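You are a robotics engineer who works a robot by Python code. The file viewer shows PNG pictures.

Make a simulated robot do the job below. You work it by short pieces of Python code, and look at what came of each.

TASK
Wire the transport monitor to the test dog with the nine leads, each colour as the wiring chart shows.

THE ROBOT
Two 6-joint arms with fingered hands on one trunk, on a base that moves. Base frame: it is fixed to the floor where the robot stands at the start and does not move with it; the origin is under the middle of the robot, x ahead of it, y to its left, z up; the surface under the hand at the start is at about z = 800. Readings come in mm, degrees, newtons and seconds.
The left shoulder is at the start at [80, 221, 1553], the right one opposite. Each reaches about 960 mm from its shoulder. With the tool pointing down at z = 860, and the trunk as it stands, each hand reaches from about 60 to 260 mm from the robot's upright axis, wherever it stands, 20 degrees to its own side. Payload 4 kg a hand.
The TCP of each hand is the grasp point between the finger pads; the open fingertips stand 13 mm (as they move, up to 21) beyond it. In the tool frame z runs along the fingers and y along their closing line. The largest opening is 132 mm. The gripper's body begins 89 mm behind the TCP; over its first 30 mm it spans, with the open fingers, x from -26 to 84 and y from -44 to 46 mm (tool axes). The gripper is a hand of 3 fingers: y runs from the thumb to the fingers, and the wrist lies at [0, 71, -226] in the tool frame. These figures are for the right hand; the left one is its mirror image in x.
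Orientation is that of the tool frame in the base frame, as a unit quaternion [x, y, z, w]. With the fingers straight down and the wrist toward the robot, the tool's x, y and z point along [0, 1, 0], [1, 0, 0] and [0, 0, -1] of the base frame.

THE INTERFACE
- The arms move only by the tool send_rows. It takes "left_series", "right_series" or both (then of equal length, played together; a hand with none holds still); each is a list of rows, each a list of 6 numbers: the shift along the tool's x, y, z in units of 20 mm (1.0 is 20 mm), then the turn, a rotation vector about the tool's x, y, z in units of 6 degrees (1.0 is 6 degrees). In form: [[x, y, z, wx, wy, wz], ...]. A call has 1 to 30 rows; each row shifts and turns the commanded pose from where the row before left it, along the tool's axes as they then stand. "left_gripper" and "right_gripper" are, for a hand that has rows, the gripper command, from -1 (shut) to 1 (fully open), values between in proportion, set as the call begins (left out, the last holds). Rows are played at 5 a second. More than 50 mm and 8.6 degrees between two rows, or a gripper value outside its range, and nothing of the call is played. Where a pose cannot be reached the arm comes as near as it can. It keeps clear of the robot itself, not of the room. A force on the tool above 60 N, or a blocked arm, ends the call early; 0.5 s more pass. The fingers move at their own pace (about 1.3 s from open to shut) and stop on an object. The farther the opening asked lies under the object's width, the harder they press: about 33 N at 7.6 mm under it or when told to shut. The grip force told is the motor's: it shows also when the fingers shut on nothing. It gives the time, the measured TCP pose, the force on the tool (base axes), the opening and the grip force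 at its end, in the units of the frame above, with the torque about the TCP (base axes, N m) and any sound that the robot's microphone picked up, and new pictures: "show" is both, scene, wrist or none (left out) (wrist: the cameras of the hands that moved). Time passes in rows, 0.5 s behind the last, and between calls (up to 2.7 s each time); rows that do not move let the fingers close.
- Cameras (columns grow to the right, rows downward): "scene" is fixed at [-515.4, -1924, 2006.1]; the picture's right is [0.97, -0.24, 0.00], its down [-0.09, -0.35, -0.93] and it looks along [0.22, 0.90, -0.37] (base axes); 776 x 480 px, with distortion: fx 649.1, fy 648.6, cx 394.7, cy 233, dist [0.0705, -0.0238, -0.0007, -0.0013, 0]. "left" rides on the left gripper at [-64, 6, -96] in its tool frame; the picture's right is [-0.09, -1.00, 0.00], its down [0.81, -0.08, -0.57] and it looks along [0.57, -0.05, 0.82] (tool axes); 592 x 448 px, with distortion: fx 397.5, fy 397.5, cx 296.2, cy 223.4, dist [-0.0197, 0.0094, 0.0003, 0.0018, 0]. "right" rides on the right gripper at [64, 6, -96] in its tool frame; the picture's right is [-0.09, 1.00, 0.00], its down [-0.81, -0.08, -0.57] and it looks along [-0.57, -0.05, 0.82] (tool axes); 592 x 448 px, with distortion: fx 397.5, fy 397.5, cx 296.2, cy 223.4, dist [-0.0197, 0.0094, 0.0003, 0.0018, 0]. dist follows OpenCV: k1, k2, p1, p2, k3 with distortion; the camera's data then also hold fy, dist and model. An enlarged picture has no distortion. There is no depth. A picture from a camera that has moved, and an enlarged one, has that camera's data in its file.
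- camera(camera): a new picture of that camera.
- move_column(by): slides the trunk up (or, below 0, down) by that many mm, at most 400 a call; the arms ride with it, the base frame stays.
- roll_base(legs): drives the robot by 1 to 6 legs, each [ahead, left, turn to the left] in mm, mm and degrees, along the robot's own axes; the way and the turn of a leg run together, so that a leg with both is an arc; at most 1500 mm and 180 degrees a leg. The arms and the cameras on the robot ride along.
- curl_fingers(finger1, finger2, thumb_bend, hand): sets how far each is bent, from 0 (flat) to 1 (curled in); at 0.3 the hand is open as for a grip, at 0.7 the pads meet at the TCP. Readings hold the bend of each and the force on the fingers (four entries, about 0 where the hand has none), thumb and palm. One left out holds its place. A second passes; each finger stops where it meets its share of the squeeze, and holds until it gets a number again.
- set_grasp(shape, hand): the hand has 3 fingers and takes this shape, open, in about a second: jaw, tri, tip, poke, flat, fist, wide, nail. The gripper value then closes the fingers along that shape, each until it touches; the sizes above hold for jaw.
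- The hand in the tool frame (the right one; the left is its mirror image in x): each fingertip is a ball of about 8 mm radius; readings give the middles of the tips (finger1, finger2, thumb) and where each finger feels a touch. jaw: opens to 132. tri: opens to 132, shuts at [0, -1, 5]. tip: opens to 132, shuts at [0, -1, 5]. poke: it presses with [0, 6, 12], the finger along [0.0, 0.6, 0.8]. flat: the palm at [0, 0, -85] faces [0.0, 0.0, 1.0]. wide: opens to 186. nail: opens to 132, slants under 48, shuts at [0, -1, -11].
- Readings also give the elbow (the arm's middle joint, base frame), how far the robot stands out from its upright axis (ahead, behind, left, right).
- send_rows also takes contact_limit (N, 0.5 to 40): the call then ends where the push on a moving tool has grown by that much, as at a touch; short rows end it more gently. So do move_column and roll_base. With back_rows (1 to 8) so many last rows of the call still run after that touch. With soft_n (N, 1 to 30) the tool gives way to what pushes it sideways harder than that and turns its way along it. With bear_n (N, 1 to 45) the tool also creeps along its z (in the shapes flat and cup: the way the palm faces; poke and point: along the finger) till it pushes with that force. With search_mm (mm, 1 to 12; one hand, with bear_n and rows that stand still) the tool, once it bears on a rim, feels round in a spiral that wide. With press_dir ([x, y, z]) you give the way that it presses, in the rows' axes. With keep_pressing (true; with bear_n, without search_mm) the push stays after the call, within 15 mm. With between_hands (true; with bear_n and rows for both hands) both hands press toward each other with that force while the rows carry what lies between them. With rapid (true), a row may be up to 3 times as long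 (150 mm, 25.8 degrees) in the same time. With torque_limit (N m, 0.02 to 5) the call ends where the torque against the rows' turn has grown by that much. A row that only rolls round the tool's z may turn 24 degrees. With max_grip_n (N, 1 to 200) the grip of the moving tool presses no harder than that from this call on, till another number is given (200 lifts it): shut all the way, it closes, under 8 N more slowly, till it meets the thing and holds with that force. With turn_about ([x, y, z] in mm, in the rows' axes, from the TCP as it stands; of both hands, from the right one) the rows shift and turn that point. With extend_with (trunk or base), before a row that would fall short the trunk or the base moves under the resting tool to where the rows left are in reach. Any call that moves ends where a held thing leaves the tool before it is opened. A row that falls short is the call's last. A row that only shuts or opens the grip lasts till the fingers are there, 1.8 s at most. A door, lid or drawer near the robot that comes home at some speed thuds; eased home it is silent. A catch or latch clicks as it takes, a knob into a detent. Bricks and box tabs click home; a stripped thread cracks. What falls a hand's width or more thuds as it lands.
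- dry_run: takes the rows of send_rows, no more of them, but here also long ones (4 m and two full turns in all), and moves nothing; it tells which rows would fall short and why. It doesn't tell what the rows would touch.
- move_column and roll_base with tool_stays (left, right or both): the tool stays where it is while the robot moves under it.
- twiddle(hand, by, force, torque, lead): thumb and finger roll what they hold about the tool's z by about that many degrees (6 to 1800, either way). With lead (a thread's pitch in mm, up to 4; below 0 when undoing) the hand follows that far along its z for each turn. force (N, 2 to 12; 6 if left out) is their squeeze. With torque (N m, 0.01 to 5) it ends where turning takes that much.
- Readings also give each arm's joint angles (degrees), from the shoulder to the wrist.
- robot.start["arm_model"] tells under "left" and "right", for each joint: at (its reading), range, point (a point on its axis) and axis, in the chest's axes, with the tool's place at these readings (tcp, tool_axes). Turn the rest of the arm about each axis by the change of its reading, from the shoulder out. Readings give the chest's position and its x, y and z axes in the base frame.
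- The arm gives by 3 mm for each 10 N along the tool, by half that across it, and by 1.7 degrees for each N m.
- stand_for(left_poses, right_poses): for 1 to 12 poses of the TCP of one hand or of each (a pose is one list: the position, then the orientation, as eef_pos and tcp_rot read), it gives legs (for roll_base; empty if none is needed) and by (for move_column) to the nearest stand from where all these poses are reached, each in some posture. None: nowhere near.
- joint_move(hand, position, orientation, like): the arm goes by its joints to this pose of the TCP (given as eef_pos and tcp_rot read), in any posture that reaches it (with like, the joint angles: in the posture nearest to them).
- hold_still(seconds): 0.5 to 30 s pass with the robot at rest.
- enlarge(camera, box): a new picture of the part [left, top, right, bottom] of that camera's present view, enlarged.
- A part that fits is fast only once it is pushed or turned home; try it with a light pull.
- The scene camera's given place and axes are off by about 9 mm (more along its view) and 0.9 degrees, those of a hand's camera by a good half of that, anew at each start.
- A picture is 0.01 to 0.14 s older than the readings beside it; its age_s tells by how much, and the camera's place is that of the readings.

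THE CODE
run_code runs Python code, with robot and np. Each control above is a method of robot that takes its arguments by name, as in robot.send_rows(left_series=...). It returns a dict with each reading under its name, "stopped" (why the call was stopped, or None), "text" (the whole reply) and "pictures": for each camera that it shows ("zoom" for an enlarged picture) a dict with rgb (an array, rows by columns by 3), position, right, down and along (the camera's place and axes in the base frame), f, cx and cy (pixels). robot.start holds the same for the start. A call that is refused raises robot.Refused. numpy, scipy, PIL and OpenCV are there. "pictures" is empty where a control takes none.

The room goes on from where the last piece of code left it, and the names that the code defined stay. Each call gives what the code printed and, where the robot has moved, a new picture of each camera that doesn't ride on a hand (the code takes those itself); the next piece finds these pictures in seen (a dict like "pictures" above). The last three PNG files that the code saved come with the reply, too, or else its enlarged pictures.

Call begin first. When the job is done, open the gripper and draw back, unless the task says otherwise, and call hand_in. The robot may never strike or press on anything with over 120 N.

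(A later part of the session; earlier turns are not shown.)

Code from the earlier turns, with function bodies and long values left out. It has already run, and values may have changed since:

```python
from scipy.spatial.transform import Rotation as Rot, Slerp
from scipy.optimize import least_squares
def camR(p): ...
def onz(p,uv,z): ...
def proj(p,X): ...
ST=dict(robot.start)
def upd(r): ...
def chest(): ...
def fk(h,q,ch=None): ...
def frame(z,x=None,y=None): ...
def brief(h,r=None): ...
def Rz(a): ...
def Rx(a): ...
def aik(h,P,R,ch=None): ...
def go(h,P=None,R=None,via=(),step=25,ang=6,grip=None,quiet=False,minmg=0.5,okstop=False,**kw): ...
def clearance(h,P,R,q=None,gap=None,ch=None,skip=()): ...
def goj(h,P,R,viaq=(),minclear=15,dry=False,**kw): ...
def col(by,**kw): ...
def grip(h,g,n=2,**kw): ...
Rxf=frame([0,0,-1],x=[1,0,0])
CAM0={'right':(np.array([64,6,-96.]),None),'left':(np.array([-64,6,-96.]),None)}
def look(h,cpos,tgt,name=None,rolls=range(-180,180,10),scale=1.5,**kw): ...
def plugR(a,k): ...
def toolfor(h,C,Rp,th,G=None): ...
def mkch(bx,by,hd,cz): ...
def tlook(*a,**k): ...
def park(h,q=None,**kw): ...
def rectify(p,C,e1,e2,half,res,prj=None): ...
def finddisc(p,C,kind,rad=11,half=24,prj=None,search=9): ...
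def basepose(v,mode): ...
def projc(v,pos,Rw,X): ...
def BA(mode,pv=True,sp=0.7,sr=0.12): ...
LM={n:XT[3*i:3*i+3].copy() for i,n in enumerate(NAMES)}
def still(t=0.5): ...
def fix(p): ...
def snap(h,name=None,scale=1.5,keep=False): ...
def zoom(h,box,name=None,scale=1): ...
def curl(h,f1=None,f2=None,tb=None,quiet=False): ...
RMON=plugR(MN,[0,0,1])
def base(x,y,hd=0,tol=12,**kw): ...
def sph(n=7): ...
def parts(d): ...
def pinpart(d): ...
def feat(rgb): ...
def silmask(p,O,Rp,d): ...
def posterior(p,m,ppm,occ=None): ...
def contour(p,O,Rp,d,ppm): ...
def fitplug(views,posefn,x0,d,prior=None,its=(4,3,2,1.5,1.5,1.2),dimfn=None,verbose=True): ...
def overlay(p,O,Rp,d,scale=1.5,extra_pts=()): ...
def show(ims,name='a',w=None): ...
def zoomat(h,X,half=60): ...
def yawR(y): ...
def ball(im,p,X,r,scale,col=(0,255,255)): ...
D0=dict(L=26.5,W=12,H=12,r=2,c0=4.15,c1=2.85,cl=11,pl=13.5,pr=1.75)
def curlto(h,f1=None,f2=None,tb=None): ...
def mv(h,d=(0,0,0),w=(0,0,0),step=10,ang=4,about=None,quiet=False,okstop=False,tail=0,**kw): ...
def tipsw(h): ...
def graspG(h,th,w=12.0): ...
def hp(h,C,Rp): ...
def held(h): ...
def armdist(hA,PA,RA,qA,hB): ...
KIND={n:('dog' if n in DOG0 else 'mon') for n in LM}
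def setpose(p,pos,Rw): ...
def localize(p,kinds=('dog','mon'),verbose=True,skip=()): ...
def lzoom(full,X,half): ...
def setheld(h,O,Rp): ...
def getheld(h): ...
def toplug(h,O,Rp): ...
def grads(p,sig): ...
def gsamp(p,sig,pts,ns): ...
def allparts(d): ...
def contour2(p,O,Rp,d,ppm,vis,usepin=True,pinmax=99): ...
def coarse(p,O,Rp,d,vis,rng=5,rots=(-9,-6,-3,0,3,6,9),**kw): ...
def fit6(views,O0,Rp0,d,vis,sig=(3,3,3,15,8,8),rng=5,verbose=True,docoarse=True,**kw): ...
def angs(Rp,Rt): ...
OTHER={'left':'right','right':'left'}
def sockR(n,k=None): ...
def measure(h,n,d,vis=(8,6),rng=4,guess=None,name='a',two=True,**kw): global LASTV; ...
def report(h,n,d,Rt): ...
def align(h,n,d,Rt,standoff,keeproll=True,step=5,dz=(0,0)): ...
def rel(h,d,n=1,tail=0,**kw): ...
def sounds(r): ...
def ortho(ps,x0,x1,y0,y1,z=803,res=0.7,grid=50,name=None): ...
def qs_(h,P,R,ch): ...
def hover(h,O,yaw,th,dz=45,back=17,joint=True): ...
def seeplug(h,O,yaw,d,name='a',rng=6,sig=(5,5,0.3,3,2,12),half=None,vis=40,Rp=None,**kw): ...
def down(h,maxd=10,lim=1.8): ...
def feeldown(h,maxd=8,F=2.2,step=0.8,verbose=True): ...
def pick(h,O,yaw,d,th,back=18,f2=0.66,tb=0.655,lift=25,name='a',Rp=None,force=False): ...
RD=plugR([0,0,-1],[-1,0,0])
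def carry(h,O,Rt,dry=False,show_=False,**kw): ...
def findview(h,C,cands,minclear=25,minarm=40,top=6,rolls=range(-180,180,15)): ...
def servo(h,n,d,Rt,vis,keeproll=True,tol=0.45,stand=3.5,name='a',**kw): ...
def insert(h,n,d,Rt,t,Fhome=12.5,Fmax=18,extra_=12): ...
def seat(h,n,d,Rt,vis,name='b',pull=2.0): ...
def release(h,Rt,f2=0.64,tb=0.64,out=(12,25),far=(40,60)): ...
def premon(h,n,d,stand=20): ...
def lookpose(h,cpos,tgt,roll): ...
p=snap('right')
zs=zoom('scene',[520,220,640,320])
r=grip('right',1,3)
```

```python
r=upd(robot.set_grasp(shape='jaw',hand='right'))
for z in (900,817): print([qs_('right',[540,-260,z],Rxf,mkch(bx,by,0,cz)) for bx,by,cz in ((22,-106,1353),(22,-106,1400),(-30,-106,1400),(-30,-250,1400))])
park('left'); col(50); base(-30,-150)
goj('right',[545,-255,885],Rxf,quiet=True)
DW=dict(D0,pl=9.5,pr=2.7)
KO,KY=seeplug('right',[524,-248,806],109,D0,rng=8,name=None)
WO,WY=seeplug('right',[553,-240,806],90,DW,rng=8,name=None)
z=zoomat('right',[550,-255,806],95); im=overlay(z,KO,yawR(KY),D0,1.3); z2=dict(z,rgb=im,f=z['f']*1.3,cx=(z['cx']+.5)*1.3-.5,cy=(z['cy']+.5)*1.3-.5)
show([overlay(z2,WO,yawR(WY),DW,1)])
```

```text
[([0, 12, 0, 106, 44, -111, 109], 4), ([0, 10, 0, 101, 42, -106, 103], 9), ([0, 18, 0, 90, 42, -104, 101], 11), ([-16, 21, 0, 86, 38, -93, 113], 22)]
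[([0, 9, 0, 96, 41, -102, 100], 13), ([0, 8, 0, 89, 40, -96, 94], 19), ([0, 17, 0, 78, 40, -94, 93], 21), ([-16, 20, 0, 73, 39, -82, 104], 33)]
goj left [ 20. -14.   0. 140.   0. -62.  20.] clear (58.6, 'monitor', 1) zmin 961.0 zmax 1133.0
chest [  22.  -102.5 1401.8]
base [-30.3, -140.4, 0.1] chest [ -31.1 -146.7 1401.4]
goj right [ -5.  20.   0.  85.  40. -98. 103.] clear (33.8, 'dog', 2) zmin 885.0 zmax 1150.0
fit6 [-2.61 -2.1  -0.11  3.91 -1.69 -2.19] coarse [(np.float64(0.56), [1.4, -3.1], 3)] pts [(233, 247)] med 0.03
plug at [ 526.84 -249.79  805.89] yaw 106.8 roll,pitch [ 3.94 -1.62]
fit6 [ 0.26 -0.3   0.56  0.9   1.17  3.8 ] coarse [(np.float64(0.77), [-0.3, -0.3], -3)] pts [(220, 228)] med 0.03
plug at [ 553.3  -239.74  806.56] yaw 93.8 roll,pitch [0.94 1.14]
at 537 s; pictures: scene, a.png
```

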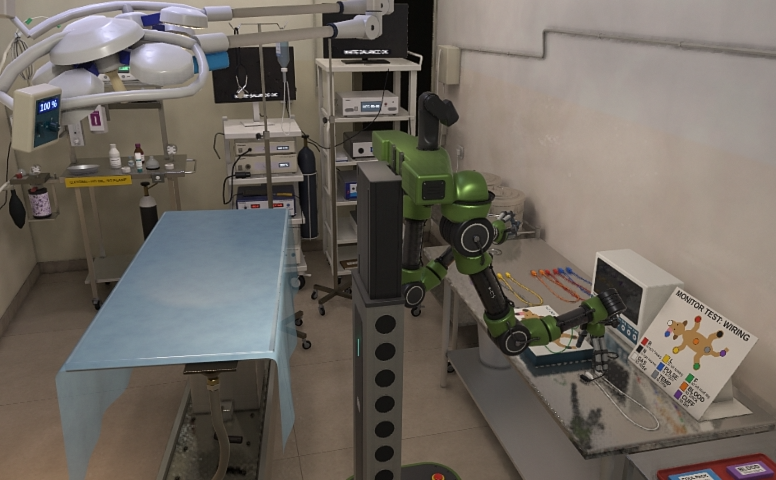

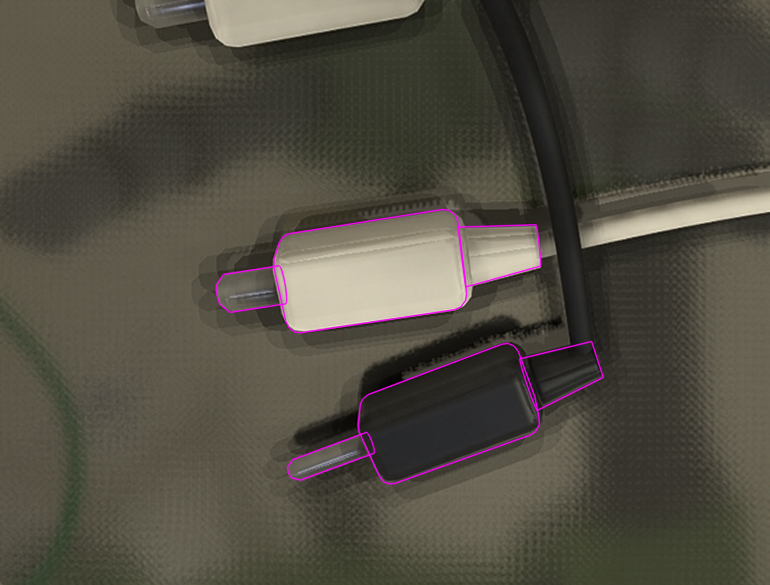

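```python
curlto('right',1.0,1.0,0.6)
th=np.array([0,-25,4.3]); print(ST['right_fingertips'])
def thumbto(h,X,R,**kw): return go(h,np.array(X,float)-R@np.array(ST[h+'_fingertips'][2]),R,quiet=True,**kw)
thumbto('right',[538.5,-229,835],Rxf)
thumbto('right',[538.5,-229,817],Rxf,step=5,contact_limit=3); ok,ff=feeldown('right',10); rel('right',[0,0,2])
r=rel('right',[1.5,-39,0],13,1,contact_limit=4); print(r['stopped'],r['right_mean force'])
r=rel('right',[-13,0,0],6,1,contact_limit=4); print(r['stopped'],r['right_mean force'])
rel('right',[2,0,0]); rel('right',[0,0,65],6,1)
curlto('right',0.4,0.4,0.4); still()
z=zoomat('right',[540,-255,806],95); ortho([z],480,610,-320,-190,z=806,res=0.25,grid=20,name='a');
```

```text
bend [1.0, 1.0, 0.6] tips [[11.9, -21.4, -44.2], [-11.9, -21.8, -44.2], [0.4, -26.3, 4.1]]
[[11.9, -21.4, -44.2], [-11.9, -21.8, -44.2], [0.4, -26.3, 4.1]]
feel 11 Fz 0.09 tips z [857.8 809.7] ff [0.0, 0.0, 0.0, 0.0, 1.0, 0.0] [None, None, [0.0, -26.8, 13.6]]
Traceback (most recent call last):
  File "code74", line 7, in <module>
    r=rel('right',[1.5,-39,0],13,1,contact_limit=4); print(r['stopped'],r['right_mean force'])
                                                                        ~^^^^^^^^^^^^^^^^^^^^
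KeyError: 'right_mean force'
at 555 s; pictures: scene
```

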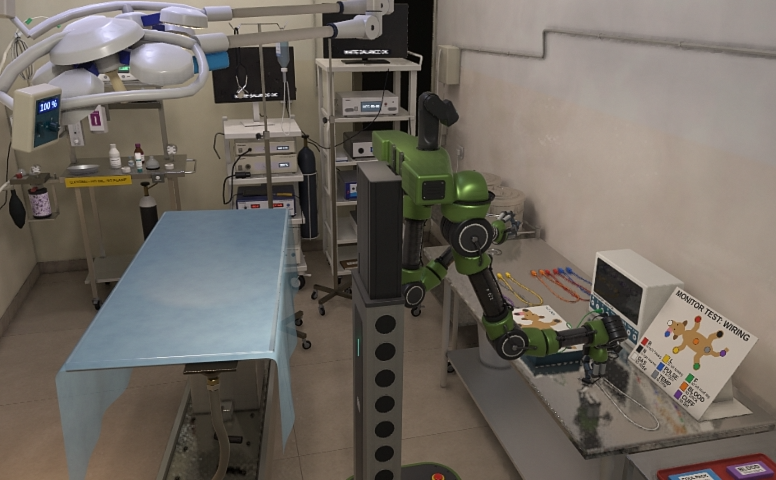

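```python
print(ST['stopped'],tipsw('right')[2],ST['right_wrist_force'],ST.get('right_touch'))
r=rel('right',[-13,0,0],6,2,contact_limit=4); print(r['stopped'],r['right_wrist_force'],tipsw('right')[2])
rel('right',[2,0,0]); rel('right',[0,0,65],6,1)
curlto('right',0.4,0.4,0.4); still()
z=zoomat('right',[540,-255,806],105); ortho([z],480,610,-320,-190,z=806,res=0.3,grid=20,name='a');
```

```text
None [ 539.35 -269.8   811.7 ] [0.2, -0.4, 0.2] [None, None, [0.0, -26.8, 13.6]]
None [0.0, -0.2, -0.1] [ 525.95 -269.4   813.1 ]
bend [0.4, 0.4, 0.4] tips [[12.4, 57.3, 5.3], [-11.3, 58.4, 5.0], [-0.4, -58.4, 4.1]]
at 563 s; pictures: scene, a.png
```

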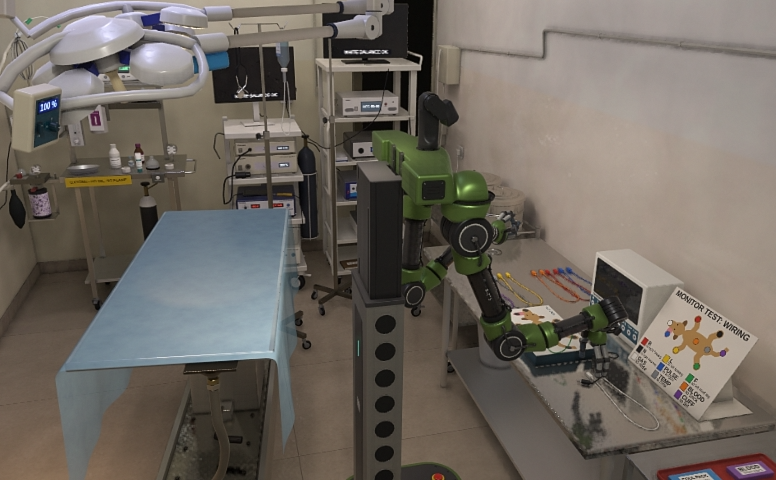

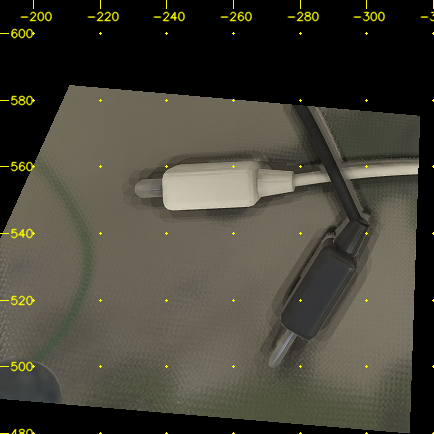

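```python
KO,KY=seeplug('right',[511,-278,806],150,D0,rng=8,name=None)
def beststand(h,poses,bxs=(-50,40,100),bys=range(-550,551,75),hds=(0,),czs=(1280,1350,1420,1490),top=1,minelbow=960,cost=None):
    out=[]
    for bx in bxs:
        for by in bys:
            for hd in hds:
                for cz in czs:
                    ch=mkch(bx,by,hd,cz); m=99; qs=[]
                    for P,R in poses:
                        s=[t for t in aik(h,P,R,ch) if t[0][5]<0]
                        if not s: m=-99; break
                        m=min(m,s[0][1],abs(s[0][0][5])-10); qs.append(s[0][0])
                        if m<0: break
                    if m>0: out.append((round(float(min(m,25)-(cost(bx,by,cz) if cost else 0)),1),round(m),bx,by,hd,cz,qs))
    out.sort(key=lambda t:-t[0]); res=[]
    for o in out:
        if min(fk(h,q,mkch(*o[2:6]))[2][3][2] for q in o[6])>minelbow: res.append(o[1:6]+([q.round().astype(int).tolist() for q in o[6]],))
        if len(res)>=top: break
    return res
for yaw in (120,150,180,210,240,270,300):
    for h in ('left','right'):
        print(yaw,h,beststand(h,[toolfor(h,[526,-287,811],yawR(yaw),42)]))
```

```text
fit6 [-1.12  0.08 -1.02 -4.11  0.05 -1.76] coarse [(np.float64(0.55), [0.7, -1.7], 0)] pts [(222, 239)] med 0.05
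plug at [ 511.93 -278.63  804.98] yaw 148.2 roll,pitch [-4.11 -0.02]
120 left [(26, 40, -400, 0, 1490, [[-32, 28, 0, 36, -44, -73, -146]])]
120 right [(15, 100, 50, 0, 1490, [[24, 33, 0, 28, -15, -100, -96]])]
150 left [(30, 40, -550, 0, 1490, [[-9, 30, 0, 32, -42, -77, -139]])]
150 right [(23, 100, 200, 0, 1420, [[30, 41, 0, 25, -34, -92, -127]])]
180 left [(23, 100, -550, 0, 1490, [[-2, 25, 0, 41, -34, -92, -126]])]
180 right [(27, 40, 125, 0, 1420, [[13, 37, 0, 34, -39, -88, -140]])]
210 left [(16, 100, -550, 0, 1490, [[7, 29, 0, 34, -23, -99, -108]])]
210 right [(30, 40, -25, 0, 1490, [[-9, 30, 0, 32, -42, -77, -139]])]
240 left [(13, 40, -175, 0, 1420, [[-24, 44, 0, 21, 18, -102, -52]])]
240 right [(28, -50, 350, 0, 1280, [[27, 32, 0, 65, -26, -64, 144]])]
270 left [(27, 100, -100, 0, 1490, [[-33, 23, 0, 45, 37, -88, -19]])]
270 right [(28, -50, 50, 0, 1350, [[-4, 8, 0, 89, -26, -64, 144]])]
300 left [(26, -50, -325, 0, 1490, [[-3, 21, 0, 48, 38, -89, -18]])]
300 right [(33, -50, -175, 0, 1350, [[-29, 6, 0, 92, -23, -63, 139]])]
at 563 s; pictures: scene, 582_zoom.png
```

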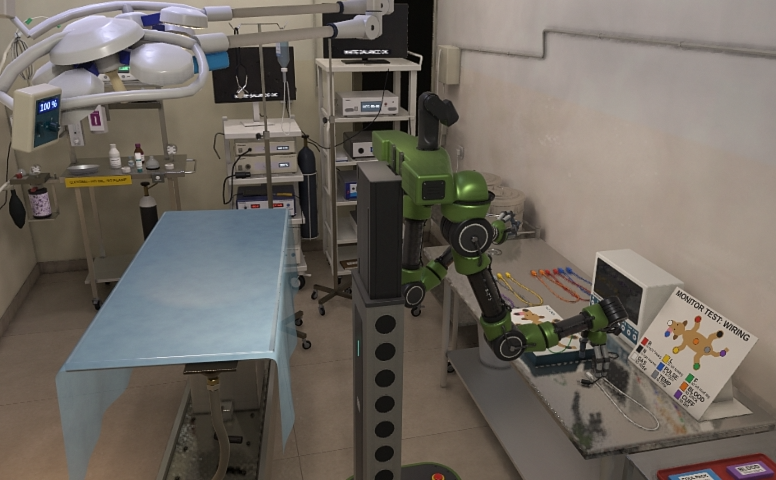

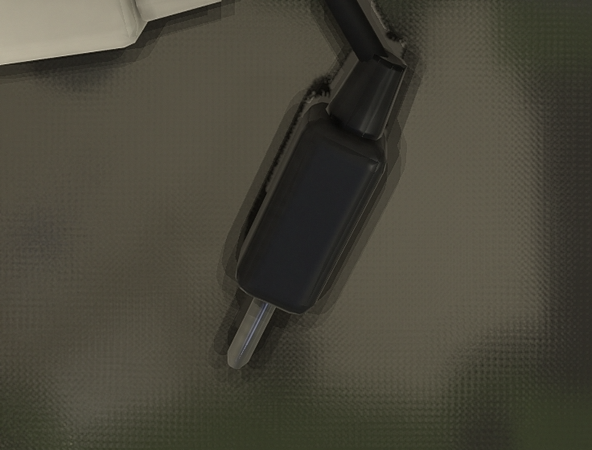

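```python
KO[2]=806
pk=toolfor('right',KO-18*yawR(KY)[:,0]+[0,0,5],yawR(KY),40); hv=toolfor('right',KO-18*yawR(KY)[:,0]+[0,0,55],yawR(KY),40)
print(beststand('right',[pk,hv],bxs=(40,70,100),bys=range(100,301,50),czs=(1400,1450,1490),top=4))
mv('right',[0,0,60],quiet=True); park('right')
```

```text
[(8, 100, 200, 0, 1400, [[30, 42, 0, 26, -34, -96, -128], [30, 36, 0, 47, -36, -107, -137]]), (5, 100, 100, 0, 1450, [[21, 35, 0, 30, -29, -98, -119], [21, 28, 0, 51, -31, -110, -127]]), (5, 70, 150, 0, 1400, [[25, 45, 0, 21, -31, -97, -123], [25, 37, 0, 45, -33, -110, -131]]), (2, 100, 150, 0, 1400, [[26, 34, 0, 42, -33, -104, -129], [26, 30, 0, 56, -35, -113, -135]])]
goj right [ 20. -14.   0. 140.   0. -62.  20.] clear (117.0, 'dog', 2) zmin 939.0 zmax 1180.0
at 570 s; pictures: scene
```

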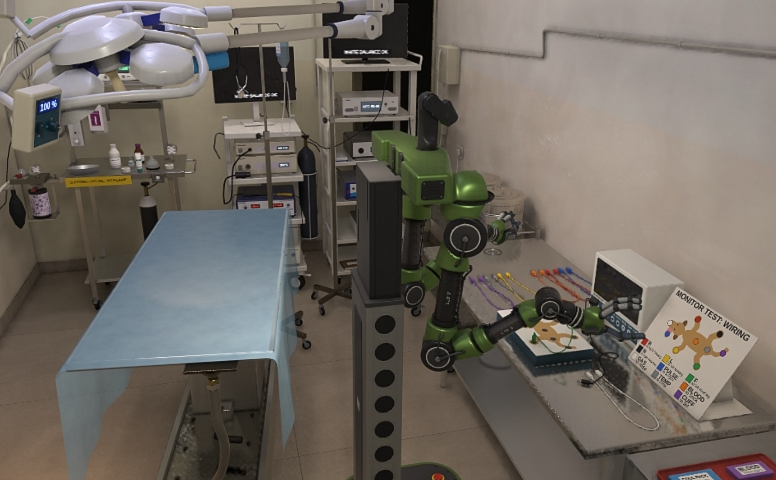

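```python
z=zoom('scene',[400,300,580,480]); z2=zoom('scene',[570,260,670,360])
SC=robot.camera(camera='scene')['pictures']['scene']
obs=[]
for n in ['R','L','PULSE','BLOOD','GAS','TEMP','CUFF']: print(n,proj(z2,LM[n])[0],end=' ')
print({k:v for k,v in z.items() if k!='rgb'})
show([z['rgb'],z2['rgb']])
```

```text
R [237.19 138.1 ] L [259.81 156.63] PULSE [330.75 214.75] BLOOD [355.62 235.14] GAS [381.18 256.09] TEMP [407.38 277.57] CUFF [434.31 299.6 ] {'position': array([ -515.4, -1924. ,  2006.1]), 'right': array([ 0.97, -0.24,  0.  ]), 'down': array([-0.09, -0.35, -0.93]), 'along': array([ 0.22,  0.9 , -0.37]), 'f': 1751.1, 'cx': 132.0, 'cy': -180.2, 'age_s': 0.051}
at 570 s; pictures: a.png
```

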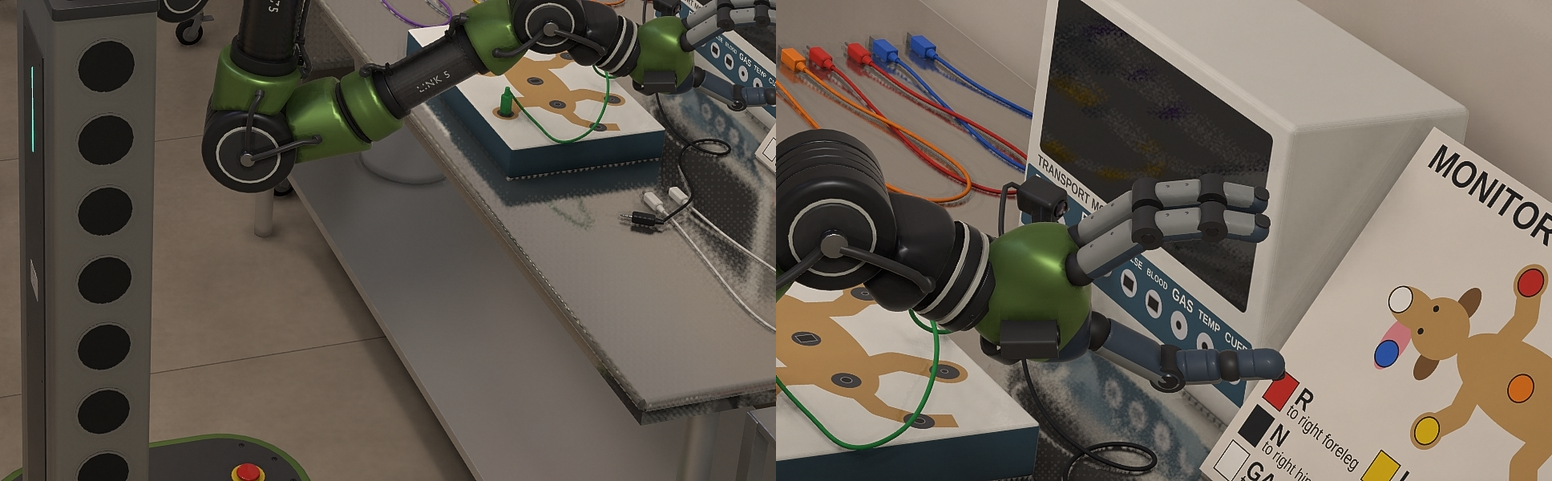

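```python
pts=[(z2,LM['CUFF'],(1232-776,368)),(z2,LM['TEMP'],(1205-776,346)),(z2,LM['GAS'],(1178-776,324)),(z2,LM['BLOOD'],(1154-776,303)),(z2,LM['back'],(807-776,339)),(z2,LM['rump'],(846-776,380)),(z2,LM['tail'],(920-776,421)),(z2,LM['RH'],(946-776,371))]
def f(x):
    dR=Rot.from_rotvec(np.radians(x[3:])).as_matrix()
    return np.r_[np.concatenate([projc(p,p['position']+x[:3],dR@camR(p),X)[0]-u for p,X,u in pts]),x[:3]/6,x[3:]/0.6]
r=least_squares(f,np.zeros(6)); print(r.x,np.abs(r.fun[:-6]).max()); SCX=r.x
def fixscene(p): return setpose(p,p['position']+SCX[:3],Rot.from_rotvec(np.radians(SCX[3:])).as_matrix()@camR(p))
zz=fixscene(dict(z))
print('leg foot',onz(zz,(263,232),0),'table corner',onz(zz,(642,405),800))
for h_ in (150,200,250): print(h_,'shelf',onz(zz,(290,180),h_),onz(zz,(478,478),h_))
```

```text
[-8.34 -4.45  4.68  0.85 -0.65  0.49] 1.316193023305118
leg foot [447.05 941.4    0.  ] table corner [ 352.88 -592.04  800.  ]
150 shelf [480.04 886.88 150.  ] [496.7   28.57 150.  ]
200 shelf [453.07 811.23 200.  ] [469.28 -24.02 200.  ]
250 shelf [426.1  735.59 250.  ] [441.86 -76.6  250.  ]
at 570 s; pictures: none, as the robot has not moved
```

```python
base(85,175)
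curlto('right',0.45,0.58,0.58)
P,R=toolfor('right',KO-18*yawR(KY)[:,0]+[0,0,45],yawR(KY),42)
print(aik('right',P,R))
col(100)
way=goj('right',P+[0,0,100],R,dry=True)
for p,R_,q in way[::5]: print(p.round(),R_[:,2],q.round(),clearance('right',p,R_,q))
```

```text
base [83.3, 176.7, 0.1] chest [  86.2  173.6 1401.9]
bend [0.45, 0.57, 0.57] tips [[11.8, 49.2, 5.4], [-12.1, 29.7, 5.5], [0.6, -30.6, 4.5]]
[(array([ 27.03,  36.4 ,   0.  ,  44.86, 146.24, 106.65,  48.4 ]), np.float64(8.349139413668013)), (array([  27.03,   36.4 ,    0.  ,   44.86,  -33.76, -106.65, -131.6 ]), np.float64(8.349139413667984))]
chest [  85.2  173.2 1502.9]
goj right [  27.   36.    0.   45.  -34. -106. -132.] clear (65.9, 'chart2', 1) zmin 915.0 zmax 1267.0
[ 610. -240. 1267.] [ 0.84 -0.51  0.19] [ 20. -13.   0. 138.  -1. -63.  17.] (255.6, 'chart4', 2)
[ 657. -250. 1192.] [ 0.93 -0.37  0.01] [ 21.  -7.   0. 126.  -6. -68.  -3.] (185.5, 'chart4', 2)
[ 689. -257. 1110.] [ 0.94 -0.22 -0.25] [ 22.  -0.   0. 114. -10. -74. -22.] (136.1, 'chart3', 2)
[ 699. -263. 1032.] [ 0.84 -0.08 -0.54] [ 23.   6.   0. 101. -14. -80. -42.] (91.3, 'chart3', 0)
[ 684. -268.  968.] [ 0.61  0.06 -0.79] [ 24.  13.   0.  89. -18. -86. -61.] (71.3, 'chart2', 1)
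[ 649. -273.  927.] [ 0.29  0.19 -0.94] [ 25.  19.   0.  77. -23. -91. -81.] (81.9, 'chart2', 1)
[ 602. -278.  915.] [-0.09  0.29 -0.95] [  26.   26.    0.   64.  -27.  -97. -100.] (92.9, 'table', 2)
[ 553. -285.  933.] [-0.45  0.37 -0.82] [  27.   32.    0.   52.  -31. -103. -120.] (109.7, 'table', 2)
at 575 s; pictures: scene
```

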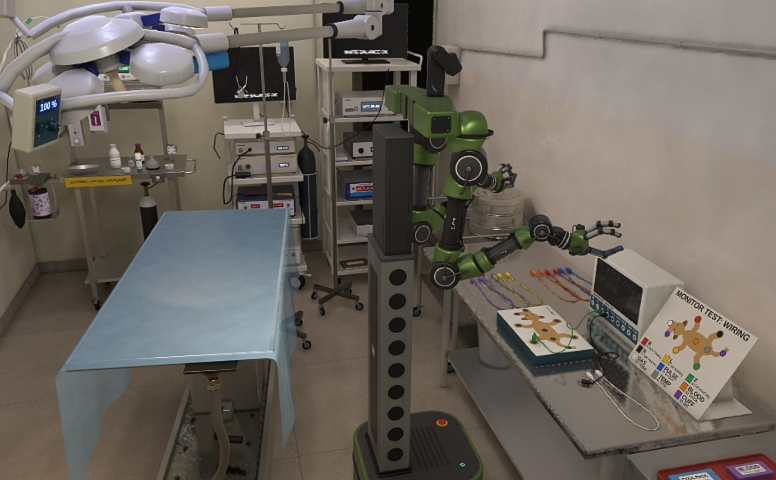

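```python
goj('right',P+[0,0,100],R,quiet=True); col(-100)
KO,KY=seeplug('right',KO,KY,D0,name='b'); KO[2]=806
pick('right',KO,KY,D0,42,lift=20)
```

```text
goj right [  27.   36.    0.   45.  -34. -106. -132.] clear (65.9, 'chart2', 1) zmin 915.0 zmax 1267.0
chest [  86.3  173.4 1402.6]
fit6 [ 1.46 -0.25 -0.04  1.88  0.04  0.26] coarse [(np.float64(0.65), [0.6, -0.8], 0)] pts [(224, 240)] med 0.03
plug at [ 510.83 -277.65  805.96] yaw 148.5 roll,pitch [1.88 0.04]
bend [1.0, 0.66, 0.66] tips [[12.3, -21.5, -44.4], [-11.9, 14.8, 4.3], [0.1, -17.0, 4.7]]
feel 4 Fz 2.64 tips z [814.98 810.83] ff [0.0, 0.0, 0.0, 0.1, 5.2, 0.0] [None, None, [-5.2, -20.8, 13.3]]
feel 2 Fz 3.34 tips z [811.36 812.09] ff [0.0, 3.4, 0.0, 0.0, 4.4, 0.0] [None, [-7.5, 8.0, 6.0], [-3.2, -4.9, 7.4]]
{'finger2': 0.76, 'thumb_bend': 0.76} tips [[12.2, -22.3, -43.4], [-12.0, 13.1, 4.8], [0.1, -8.2, 3.2]] bend [1.0, 0.68, 0.69] ff [0.0, 14.2, 0.0, 0.0, 14.3, 0.0] gf 13.9 gap 34.7
touch [None, [-9.4, 7.6, 4.6], [-3.0, -3.4, 3.1]]
lifted ff [0.0, 14.2, 0.0, 0.0, 14.3, 0.0] [[-12.0, 13.1, 4.8], [0.1, -8.2, 3.2]] F [-0.06, 0.38, 0.21]
at 604 s; pictures: scene, b.png, a.png
```

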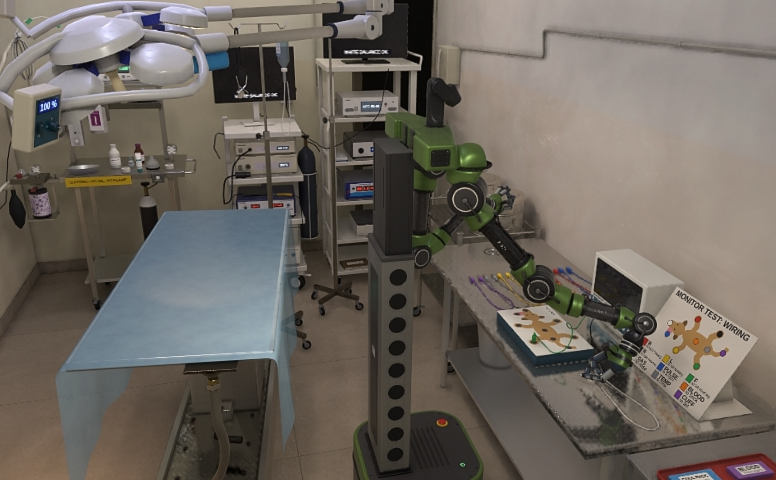

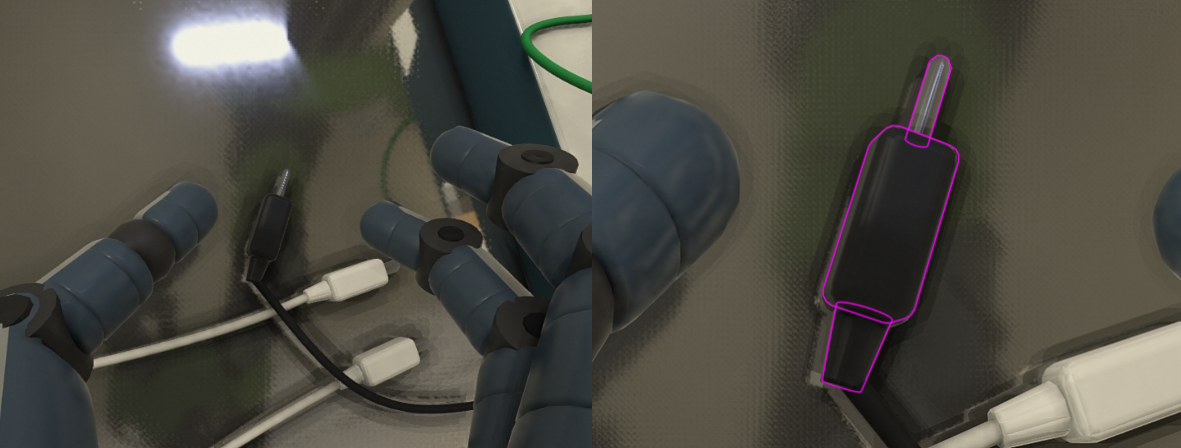

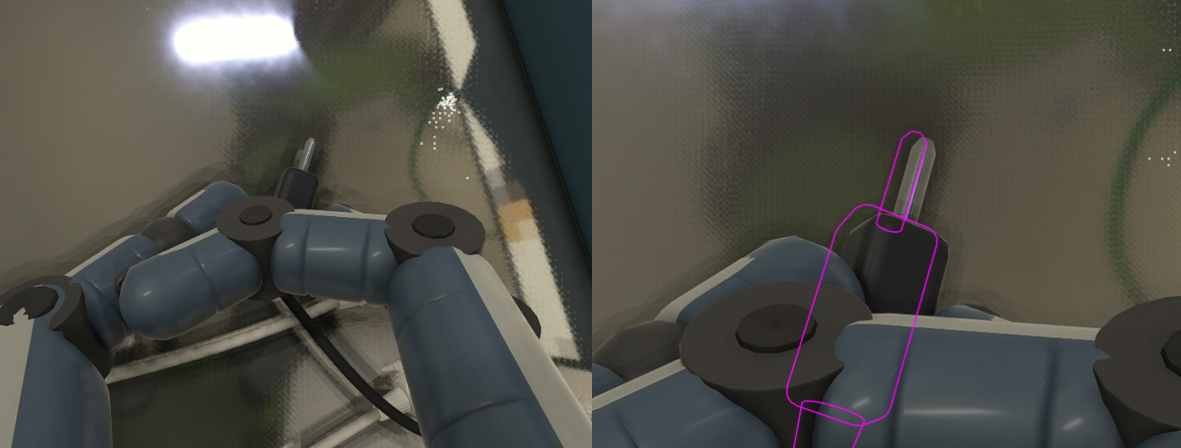

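```python
col(110)
for k in ([-1,0,0],[-1,-0.5,0],[-1,-1,0],[-1,0.5,0]):
    Rt=plugR([0,0,-1],k)
    print(k,[qs_('right',*toplug('right',LM['RH']+[0,0,dz],Rt),mkch(bx,by,0,cz)) for bx,by,cz,dz in ((83,177,1512,120),(83,177,1420,0),(0,0,1420,0),(0,-100,1420,0))])
carry('right',[600,-190,970],RD,dry=True,show_=True)
```

```text
chest [  86.6  171.7 1510.5]
[-1, 0, 0] [([-8, -22, 0, 114, -60, -50, -74], 33), ([-8, -21, 0, 109, -63, -48, -68], 38), ([-33, 0, 0, 89, -68, -71, -58], 44), ([-44, 10, 0, 77, -69, -81, -52], 34)]
[-1, -0.5, 0] [([14, -22, 0, 114, 8, -24, -149], 23), ([14, -22, 0, 109, 10, -19, -151], 21), ([-21, -7, 0, 97, -53, -37, -82], 50), ([-35, 0, 0, 89, -62, -49, -70], 58)]
[-1, -1, 0] [([25, -16, 0, 110, 51, -41, 163], 9), ([25, -16, 0, 105, 56, -38, 157], 15), ([-10, -6, 0, 96, -6, -21, -135], 37), ([-26, -2, 0, 91, -38, -27, -99], 56)]
[-1, 0.5, 0] [([-21, -12, 0, 106, -69, -87, -57], 28), ([-21, -12, 0, 102, -69, -85, -53], 30), ([-38, 14, 0, 73, -68, -100, -43], 15), ([-47, 27, 0, 54, -65, -105, -34], 10)]
goj right [  18.  -18.    0.  113.  -35.  -32. -103.] clear (47.1, 'table', 2) zmin 861.0 zmax 989.0
plug path min [ 513. -284.  841.] max [ 602. -190.  971.]
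[ 513. -278.  919.] [-0.86  0.5  -0.08] [-0.07  0.04  1.  ] [  27.   33.    0.   47.  -33. -101. -129.]
[ 539. -284.  854.] [-0.81  0.35 -0.46] [-0.43  0.18  0.89] [  25.   19.    0.   64.  -34.  -83. -122.]
[ 573. -271.  845.] [-0.61  0.19 -0.77] [-0.74  0.21  0.64] [  22.    6.    0.   82.  -34.  -64. -115.]
[ 597. -235.  894.] [-0.29  0.05 -0.96] [-0.95  0.13  0.29] [  20.   -7.    0.   99.  -35.  -46. -108.]
at 606 s; pictures: scene
```

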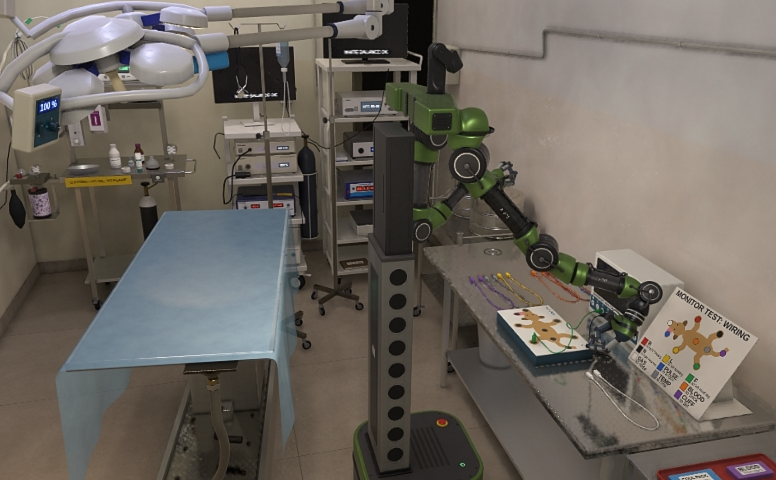

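```python
go('right',*toplug('right',[600,-210,950],RD),step=12,ang=3,quiet=True); brief('right')
base(0,-50,tool_stays='right'); col(-90,tool_stays='right')
go('right',*toplug('right',LM['RH']+[0,0,14+15],RD),via=[toplug('right',LM['RH']+[25,-20,80],RD)],step=12,ang=3,quiet=True); brief('right')
C=LM['RH']+[0,0,10]
_=findview('left',C,[C+[dx,dy,dz] for dx in (0,60) for dy in (240,300) for dz in (150,190)],top=4)
zs=zoom('scene',[480,260,720,440]); show([snap('right')['rgb'],zs['rgb']])
```

```text
right p [ 590.4 -213.4  968. ] z [ 0.67  0.   -0.74] x [-0.65 -0.49 -0.58] F [0.2, -0.5, -1.1] gap 34.7 gf 14.1 q [  23  -17    0  108  -30  -26 -109] stop: None
base [-0.3, -57.8, 0.4] chest [   0.7  -57.4 1511.1]
chest [   0.9  -57.8 1422.2]
right p [578.3 -73.4 890.7] z [ 0.67 -0.   -0.74] x [-0.65 -0.48 -0.59] F [0.3, -1.1, -0.6] gap 34.6 gf 14.8 q [-40   5   0  88 -68 -79 -59] stop: None
(np.float64(3.9), [np.float64(589.0), np.float64(170.0), np.float64(1045.0)], -30, 44, (96.9, 'dog', 0), np.float64(106.0), [10.0, 0.0, 0.0, 103.0, 74.0, -62.0, 104.0])
(np.float64(3.6), [np.float64(589.0), np.float64(230.0), np.float64(1045.0)], -45, 43, (107.3, 'dog', 1), np.float64(154.0), [16.0, 3.0, 0.0, 104.0, 68.0, -64.0, 123.0])
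(np.float64(3.4), [np.float64(589.0), np.float64(170.0), np.float64(1005.0)], -30, 51, (66.9, 'dog', 0), np.float64(92.0), [10.0, -0.0, 0.0, 96.0, 84.0, -60.0, 97.0])
(np.float64(3.2), [np.float64(589.0), np.float64(230.0), np.float64(1005.0)], -45, 50, (75.7, 'dog', 1), np.float64(142.0), [17.0, 2.0, 0.0, 97.0, 76.0, -62.0, 117.0])
at 626 s; pictures: scene, a.png
```

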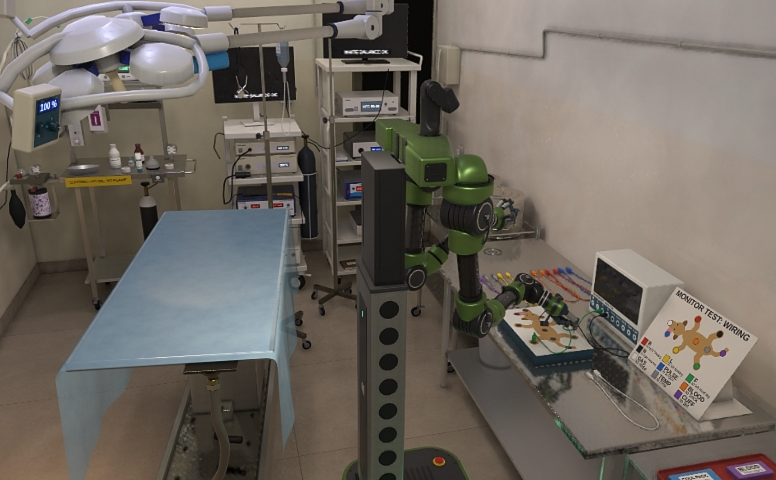

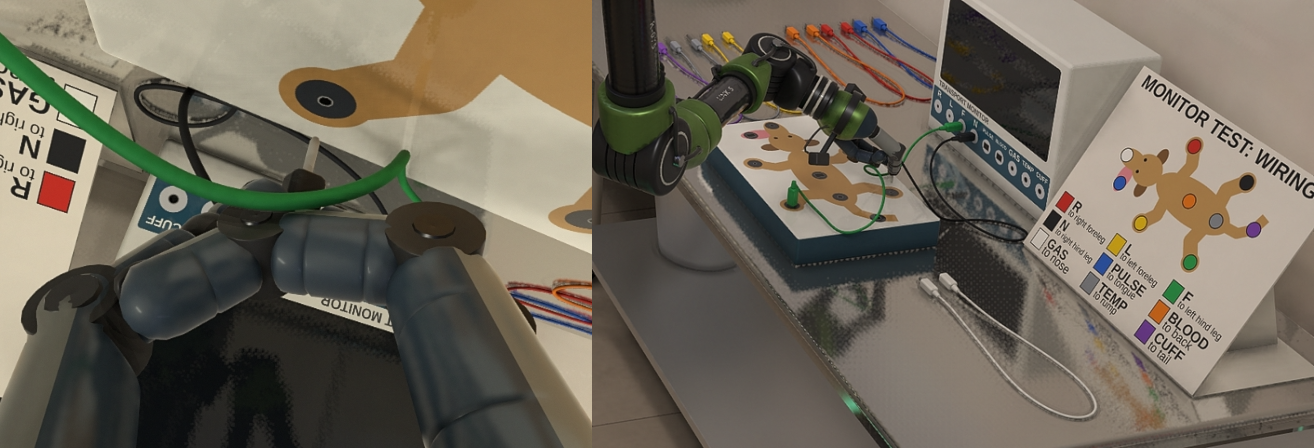

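```python
curlto('left',0.4,0.4,0.4)
look('left',[589,200,1020],C,rolls=[-35])
measure('right','RH',D0,vis=(5,9),rng=6); report('right','RH',D0,RD)
```

```text
bend [0.4, 0.4, 0.4] tips [[-11.3, 57.3, 5.6], [11.8, 57.0, 5.1], [0.3, -59.1, 4.7]]
roll -35 P [590.74 101.98 958.86]
goj left [ 14.   1.   0.  99.  79. -62. 106.] clear (60.1, 'dog', 0) zmin 958.0 zmax 1192.0
localize right ['RH'] [ 0.57  0.18  1.08  0.02 -0.07  0.  ] rms px 0.0
localize left ['RF', 'rump'] [-0.15  0.13 -0.08 -0.02  0.03  0.08] rms px 0.01
fit6 [-2.04 -1.66 -0.09  5.   -0.54  1.75] coarse [(np.float64(0.62), [1.0, 2.4], -3), (np.float64(0.62), [1.0, 0.3], -3)] pts [(79, 90), (70, 98)] med 0.06
tip rel RH (axial,lat,up) [-15.82  -0.84   0.62] roll,pitch,yaw [ 5.3  -0.51  1.87]
at 633 s; pictures: scene, a.png
```

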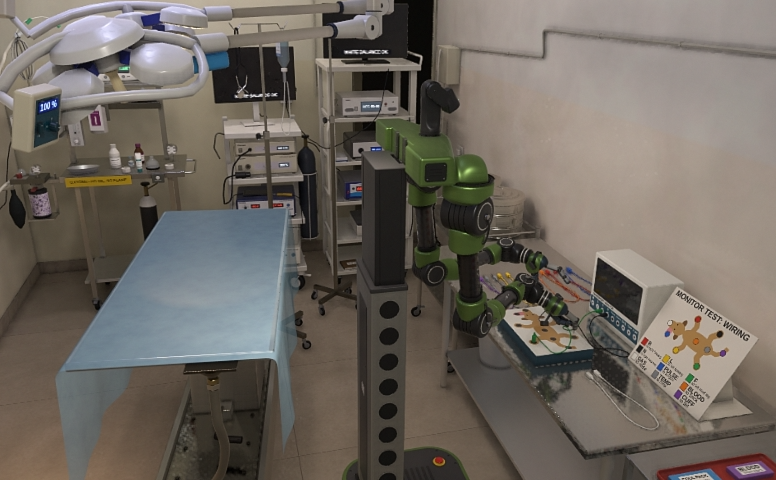

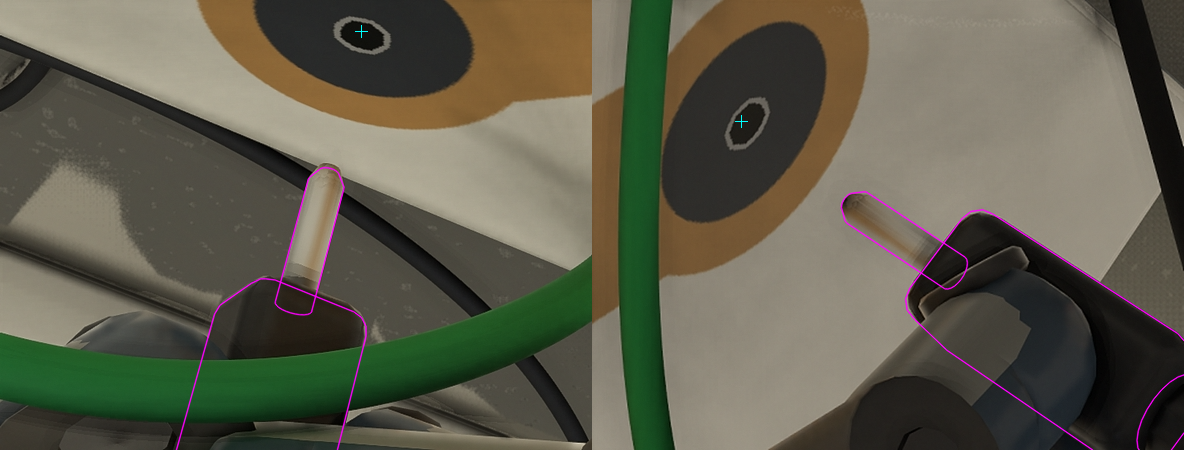

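```python
def measure(h,n,d,vis=(8,6),rng=4,guess=None,name='a',two=True,verbose=False,**kw):
    still(); O,Rp=guess or getheld(h); kinds=(KIND[n],)
    views=[]; s=''
    for hh in ([h,OTHER[h]] if two else [h]):
        F=localize(snap(hh),kinds,verbose=False); tgt=O+Rp[:,0]*7; s+=f" {hh} loc {F['loc'][0].round(1)}"
        dist=(tgt-F['position'])@F['along']; views.append(lzoom(F,tgt,max(22,397.5*21/dist)))
    O2,Rp2=fit6(views,O,Rp,d,vis,rng=rng,verbose=verbose,**kw); setheld(h,O2,Rp2)
    global LASTV,LASTIM; LASTV=views; LASTIM=np.hstack([overlay(z,O2,Rp2,d,0.75,[LM[n]]) for z in views])
    if name: show([overlay(z,O2,Rp2,d,1,[LM[n]]) for z in views],name)
    print(s); return O2,Rp2
def plugin(h,n,d,Rt,vis,keeproll=True,**kw):
    t=servo(h,n,d,Rt,vis,keeproll=keeproll,name=None); i1=LASTIM; show([i1],'a')
    insert(h,n,d,Rt,t,**kw)
    g=seat(h,n,d,Rt,vis,name=None); show([np.vstack([i1,LASTIM])],'a'); return g
plugin('right','RH',D0,RD,(5,9))
```

```text
right loc [ 0.9 -0.6  1.7] left loc [-0.3  0.  -0.4]
tip rel RH (axial,lat,up) [-3.18  1.35 -0.67] roll,pitch,yaw [ 4.76 -0.38  0.09]
 right loc [ 0.6 -0.5  1. ] left loc [-0.3 -0.  -0.4]
tip rel RH (axial,lat,up) [-3.63  0.03 -0.05] roll,pitch,yaw [ 4.9   0.21 -0.27]
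0.0:0.1 1.5:1.1 3.0:1.9 4.5:3.3 6.0:3.4 7.5:3.2 9.0:4.6 10.5:6.1 12.0:7.4 13.5:8.9 15.0:10.9(-0,2) 16.5:9.4 18.0:8.5['heard: snap'] 19.5:9.9 21.0:12.4 22.5:14.1(-1,2) snapped True
pull -7.1 -6.8 -5.0 -2.4 -0.6 2.6
 right loc [0. 0. 0.] left loc [0.8 0.8 0.3]
face rel socket [-1.73 -0.95  1.84] [ 13.39   2.96 -29.1 ]
at 655 s; pictures: scene, a.png
```

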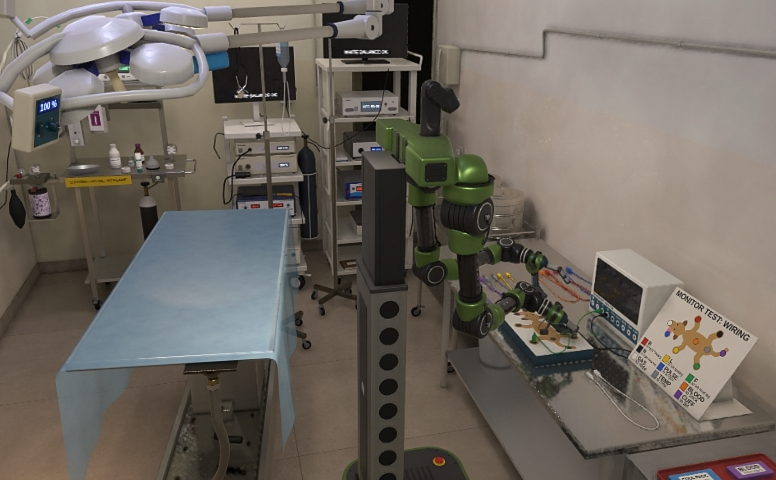

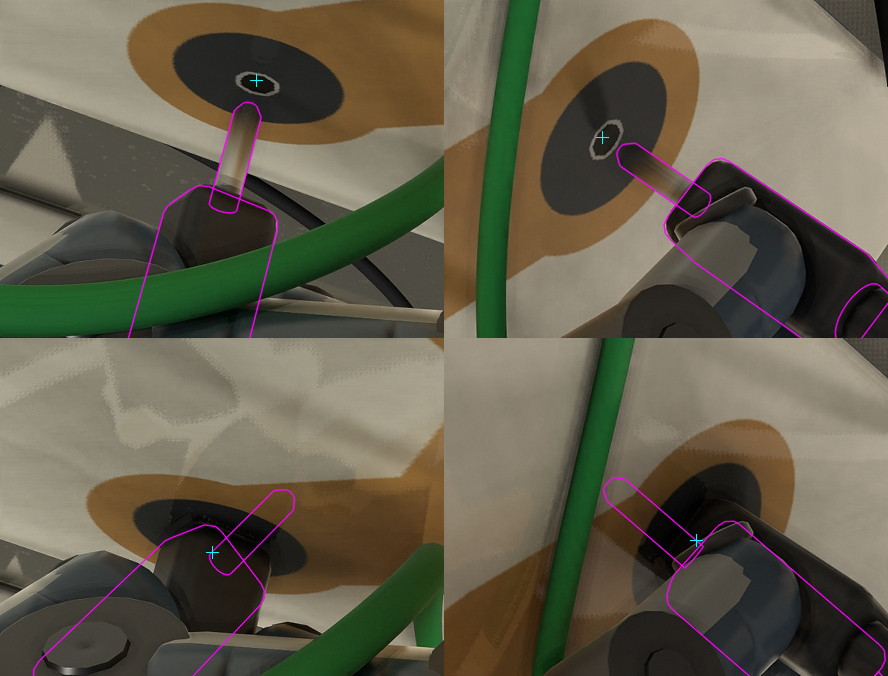

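```python
def checkseat(hcam,n,d,Rt,half=None,roll=0):
    still(); F=localize(snap(hcam),(KIND[n],),verbose=False); X=LM[n]-Rt[:,0]*17
    z=lzoom(F,X,half or max(20,397.5*32/np.linalg.norm(X-F['position'])))
    O,Rp=fit6([z],LM[n]-Rt[:,0]*1.1,Rt@Rx(np.radians(roll)),d,40,usepin=False,sig=(3,.2,.2,10,2,2),rng=3,rots=(-3,0,3),verbose=False); print(n,'face rel socket',Rt.T@(O-LM[n]),angs(Rp,Rt))
    return F['rgb'],overlay(z,O,Rp,d,1)
release('right',RD,out=(25,12),far=(80,10))
show(checkseat('left','RH',D0,RD,roll=5),'b')
park('right'); mv('left',[0,0,70],quiet=True)
goj('left',*toolfor('left',[540,200,1060],yawR(80),45),quiet=True)
col(1353-chest()[0][2]); base(-30,-540)
curlto('left',0.45,0.58,0.58)
hover('left',WO,WY,45,dz=50)
PO,PY=seeplug('left',[553.3,-240,806],93,DW)
```

```text
released F [-0.12, 0.22, -0.85] [0.1, 0.0, 0.0, 0.0, 0.1, 0.1]
F [-0.2, -0.1, -0.2] []
F [0.5, 1.0, -0.1] []
Traceback (most recent call last):
  File "code86", line 8, in <module>
    show(checkseat('left','RH',D0,RD,roll=5),'b')
         ~~~~~~~~~^^^^^^^^^^^^^^^^^^^^^^^^^^
  File "code86", line 5, in checkseat
    O,Rp=fit6([z],LM[n]-Rt[:,0]*1.1,Rt@Rx(np.radians(roll)),d,40,usepin=False,sig=(3,.2,.2,10,2,2),rng=3,rots=(-3,0,3),verbose=False); print(n,'face rel socket',Rt.T@(O-LM[n]),angs(Rp,Rt))
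         ~~~~^^^^^^^^^^^^^^^^^^^^^^^^^^^^^^^^^^^^^^^^^^^^^^^^^^^^^^^^^^^^^^^^^^^^^^^^^^^^^^^^^^^^^^^^^^^^^^^^^^^^^^^^^^^^^^^^^^^^^^^^
  File "code46", line 54, in fit6
    ppm=p['f']/((O-p['position'])@p['along']); X,xs,ns,ks=contour2(p,O,Rp,d,ppm,v,**kw); s=np.arange(-rg,rg+.01,0.04)
                                                          ~~~~~~~~^^^^^^^^^^^^^^^^^^^^^
TypeError: contour2() got an unexpected keyword argument 'rots'
at 660 s; pictures: scene, 686_zoom.png
```

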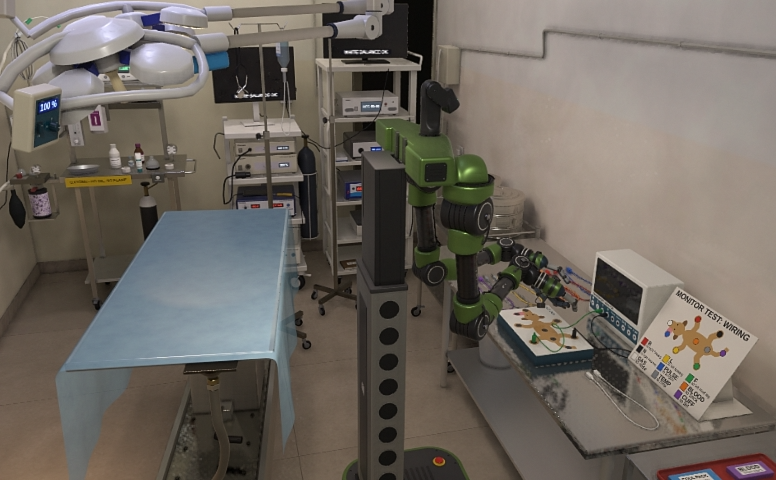

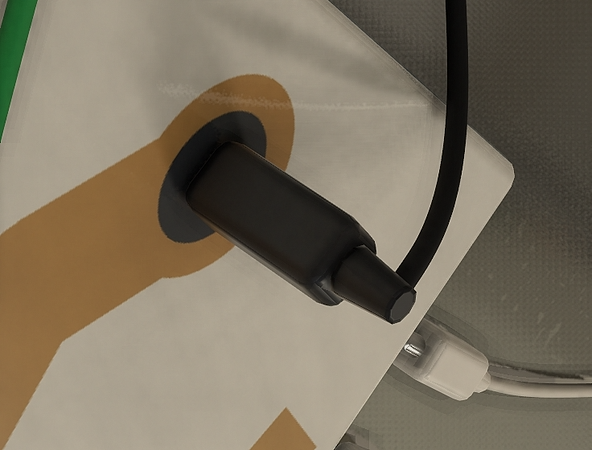

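```python
def checkseat(hcam,n,d,Rt,half=None,roll=0):
    still(); F=localize(snap(hcam),(KIND[n],),verbose=False); X=LM[n]-Rt[:,0]*17
    z=lzoom(F,X,half or max(20,397.5*32/np.linalg.norm(X-F['position'])))
    O,Rp=fit6([z],LM[n]-Rt[:,0]*1.1,Rt@Rx(np.radians(roll)),d,40,usepin=False,sig=(3,.2,.2,10,2,2),rng=3,verbose=False); print(n,'face rel socket',Rt.T@(O-LM[n]),angs(Rp,Rt))
    return F['rgb'],overlay(z,O,Rp,d,1)
show(checkseat('left','RH',D0,RD,roll=5),'b')
park('right'); mv('left',[0,0,70],quiet=True); park('left')
for x in (735,804,872,913):
    print(x,beststand('left',[toolfor('left',[x,553,811+dz],yawR(90),45) for dz in (0,50)],bxs=(0,60,110),bys=range(-100,451,50),czs=(1250,1300,1350,1400),top=2))
```

```text
RH face rel socket [-1.11  0.02 -0.39] [1.44 0.55 0.7 ]
goj right [ 20. -14.   0. 140.   0. -62.  20.] clear (100.9, 'dog', 0) zmin 972.0 zmax 1202.0
goj left [ 20. -14.   0. 140.   0. -62.  20.] clear (124.5, 'dog', 0) zmin 1021.0 zmax 1202.0
735 [(29, 0, -100, 0, 1250, [[27, 54, 0, 31, -3, -45, 112], [27, 53, 0, 43, -2, -55, 111]]), (42, 0, -50, 0, 1250, [[23, 47, 0, 45, -6, -52, 116], [23, 47, 0, 53, -5, -60, 115]])]
804 [(29, 0, 150, 0, 1250, [[4, 54, 0, 31, -21, -50, 141], [4, 53, 0, 43, -19, -59, 137]]), (26, 0, 200, 0, 1250, [[0, 54, 0, 33, -24, -52, 146], [0, 52, 0, 44, -21, -61, 142]])]
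872 [(25, 110, -50, 0, 1250, [[22, 56, 0, 27, -7, -44, 119], [22, 54, 0, 41, -6, -54, 117]]), (38, 110, 0, 0, 1250, [[18, 50, 0, 40, -10, -51, 123], [18, 49, 0, 50, -9, -59, 121]])]
913 [(30, 110, 150, 0, 1250, [[4, 54, 0, 32, -21, -50, 141], [4, 52, 0, 43, -19, -60, 137]]), (26, 110, 200, 0, 1250, [[0, 53, 0, 33, -24, -53, 146], [0, 52, 0, 44, -21, -61, 141]])]
at 674 s; pictures: scene, b.png
```

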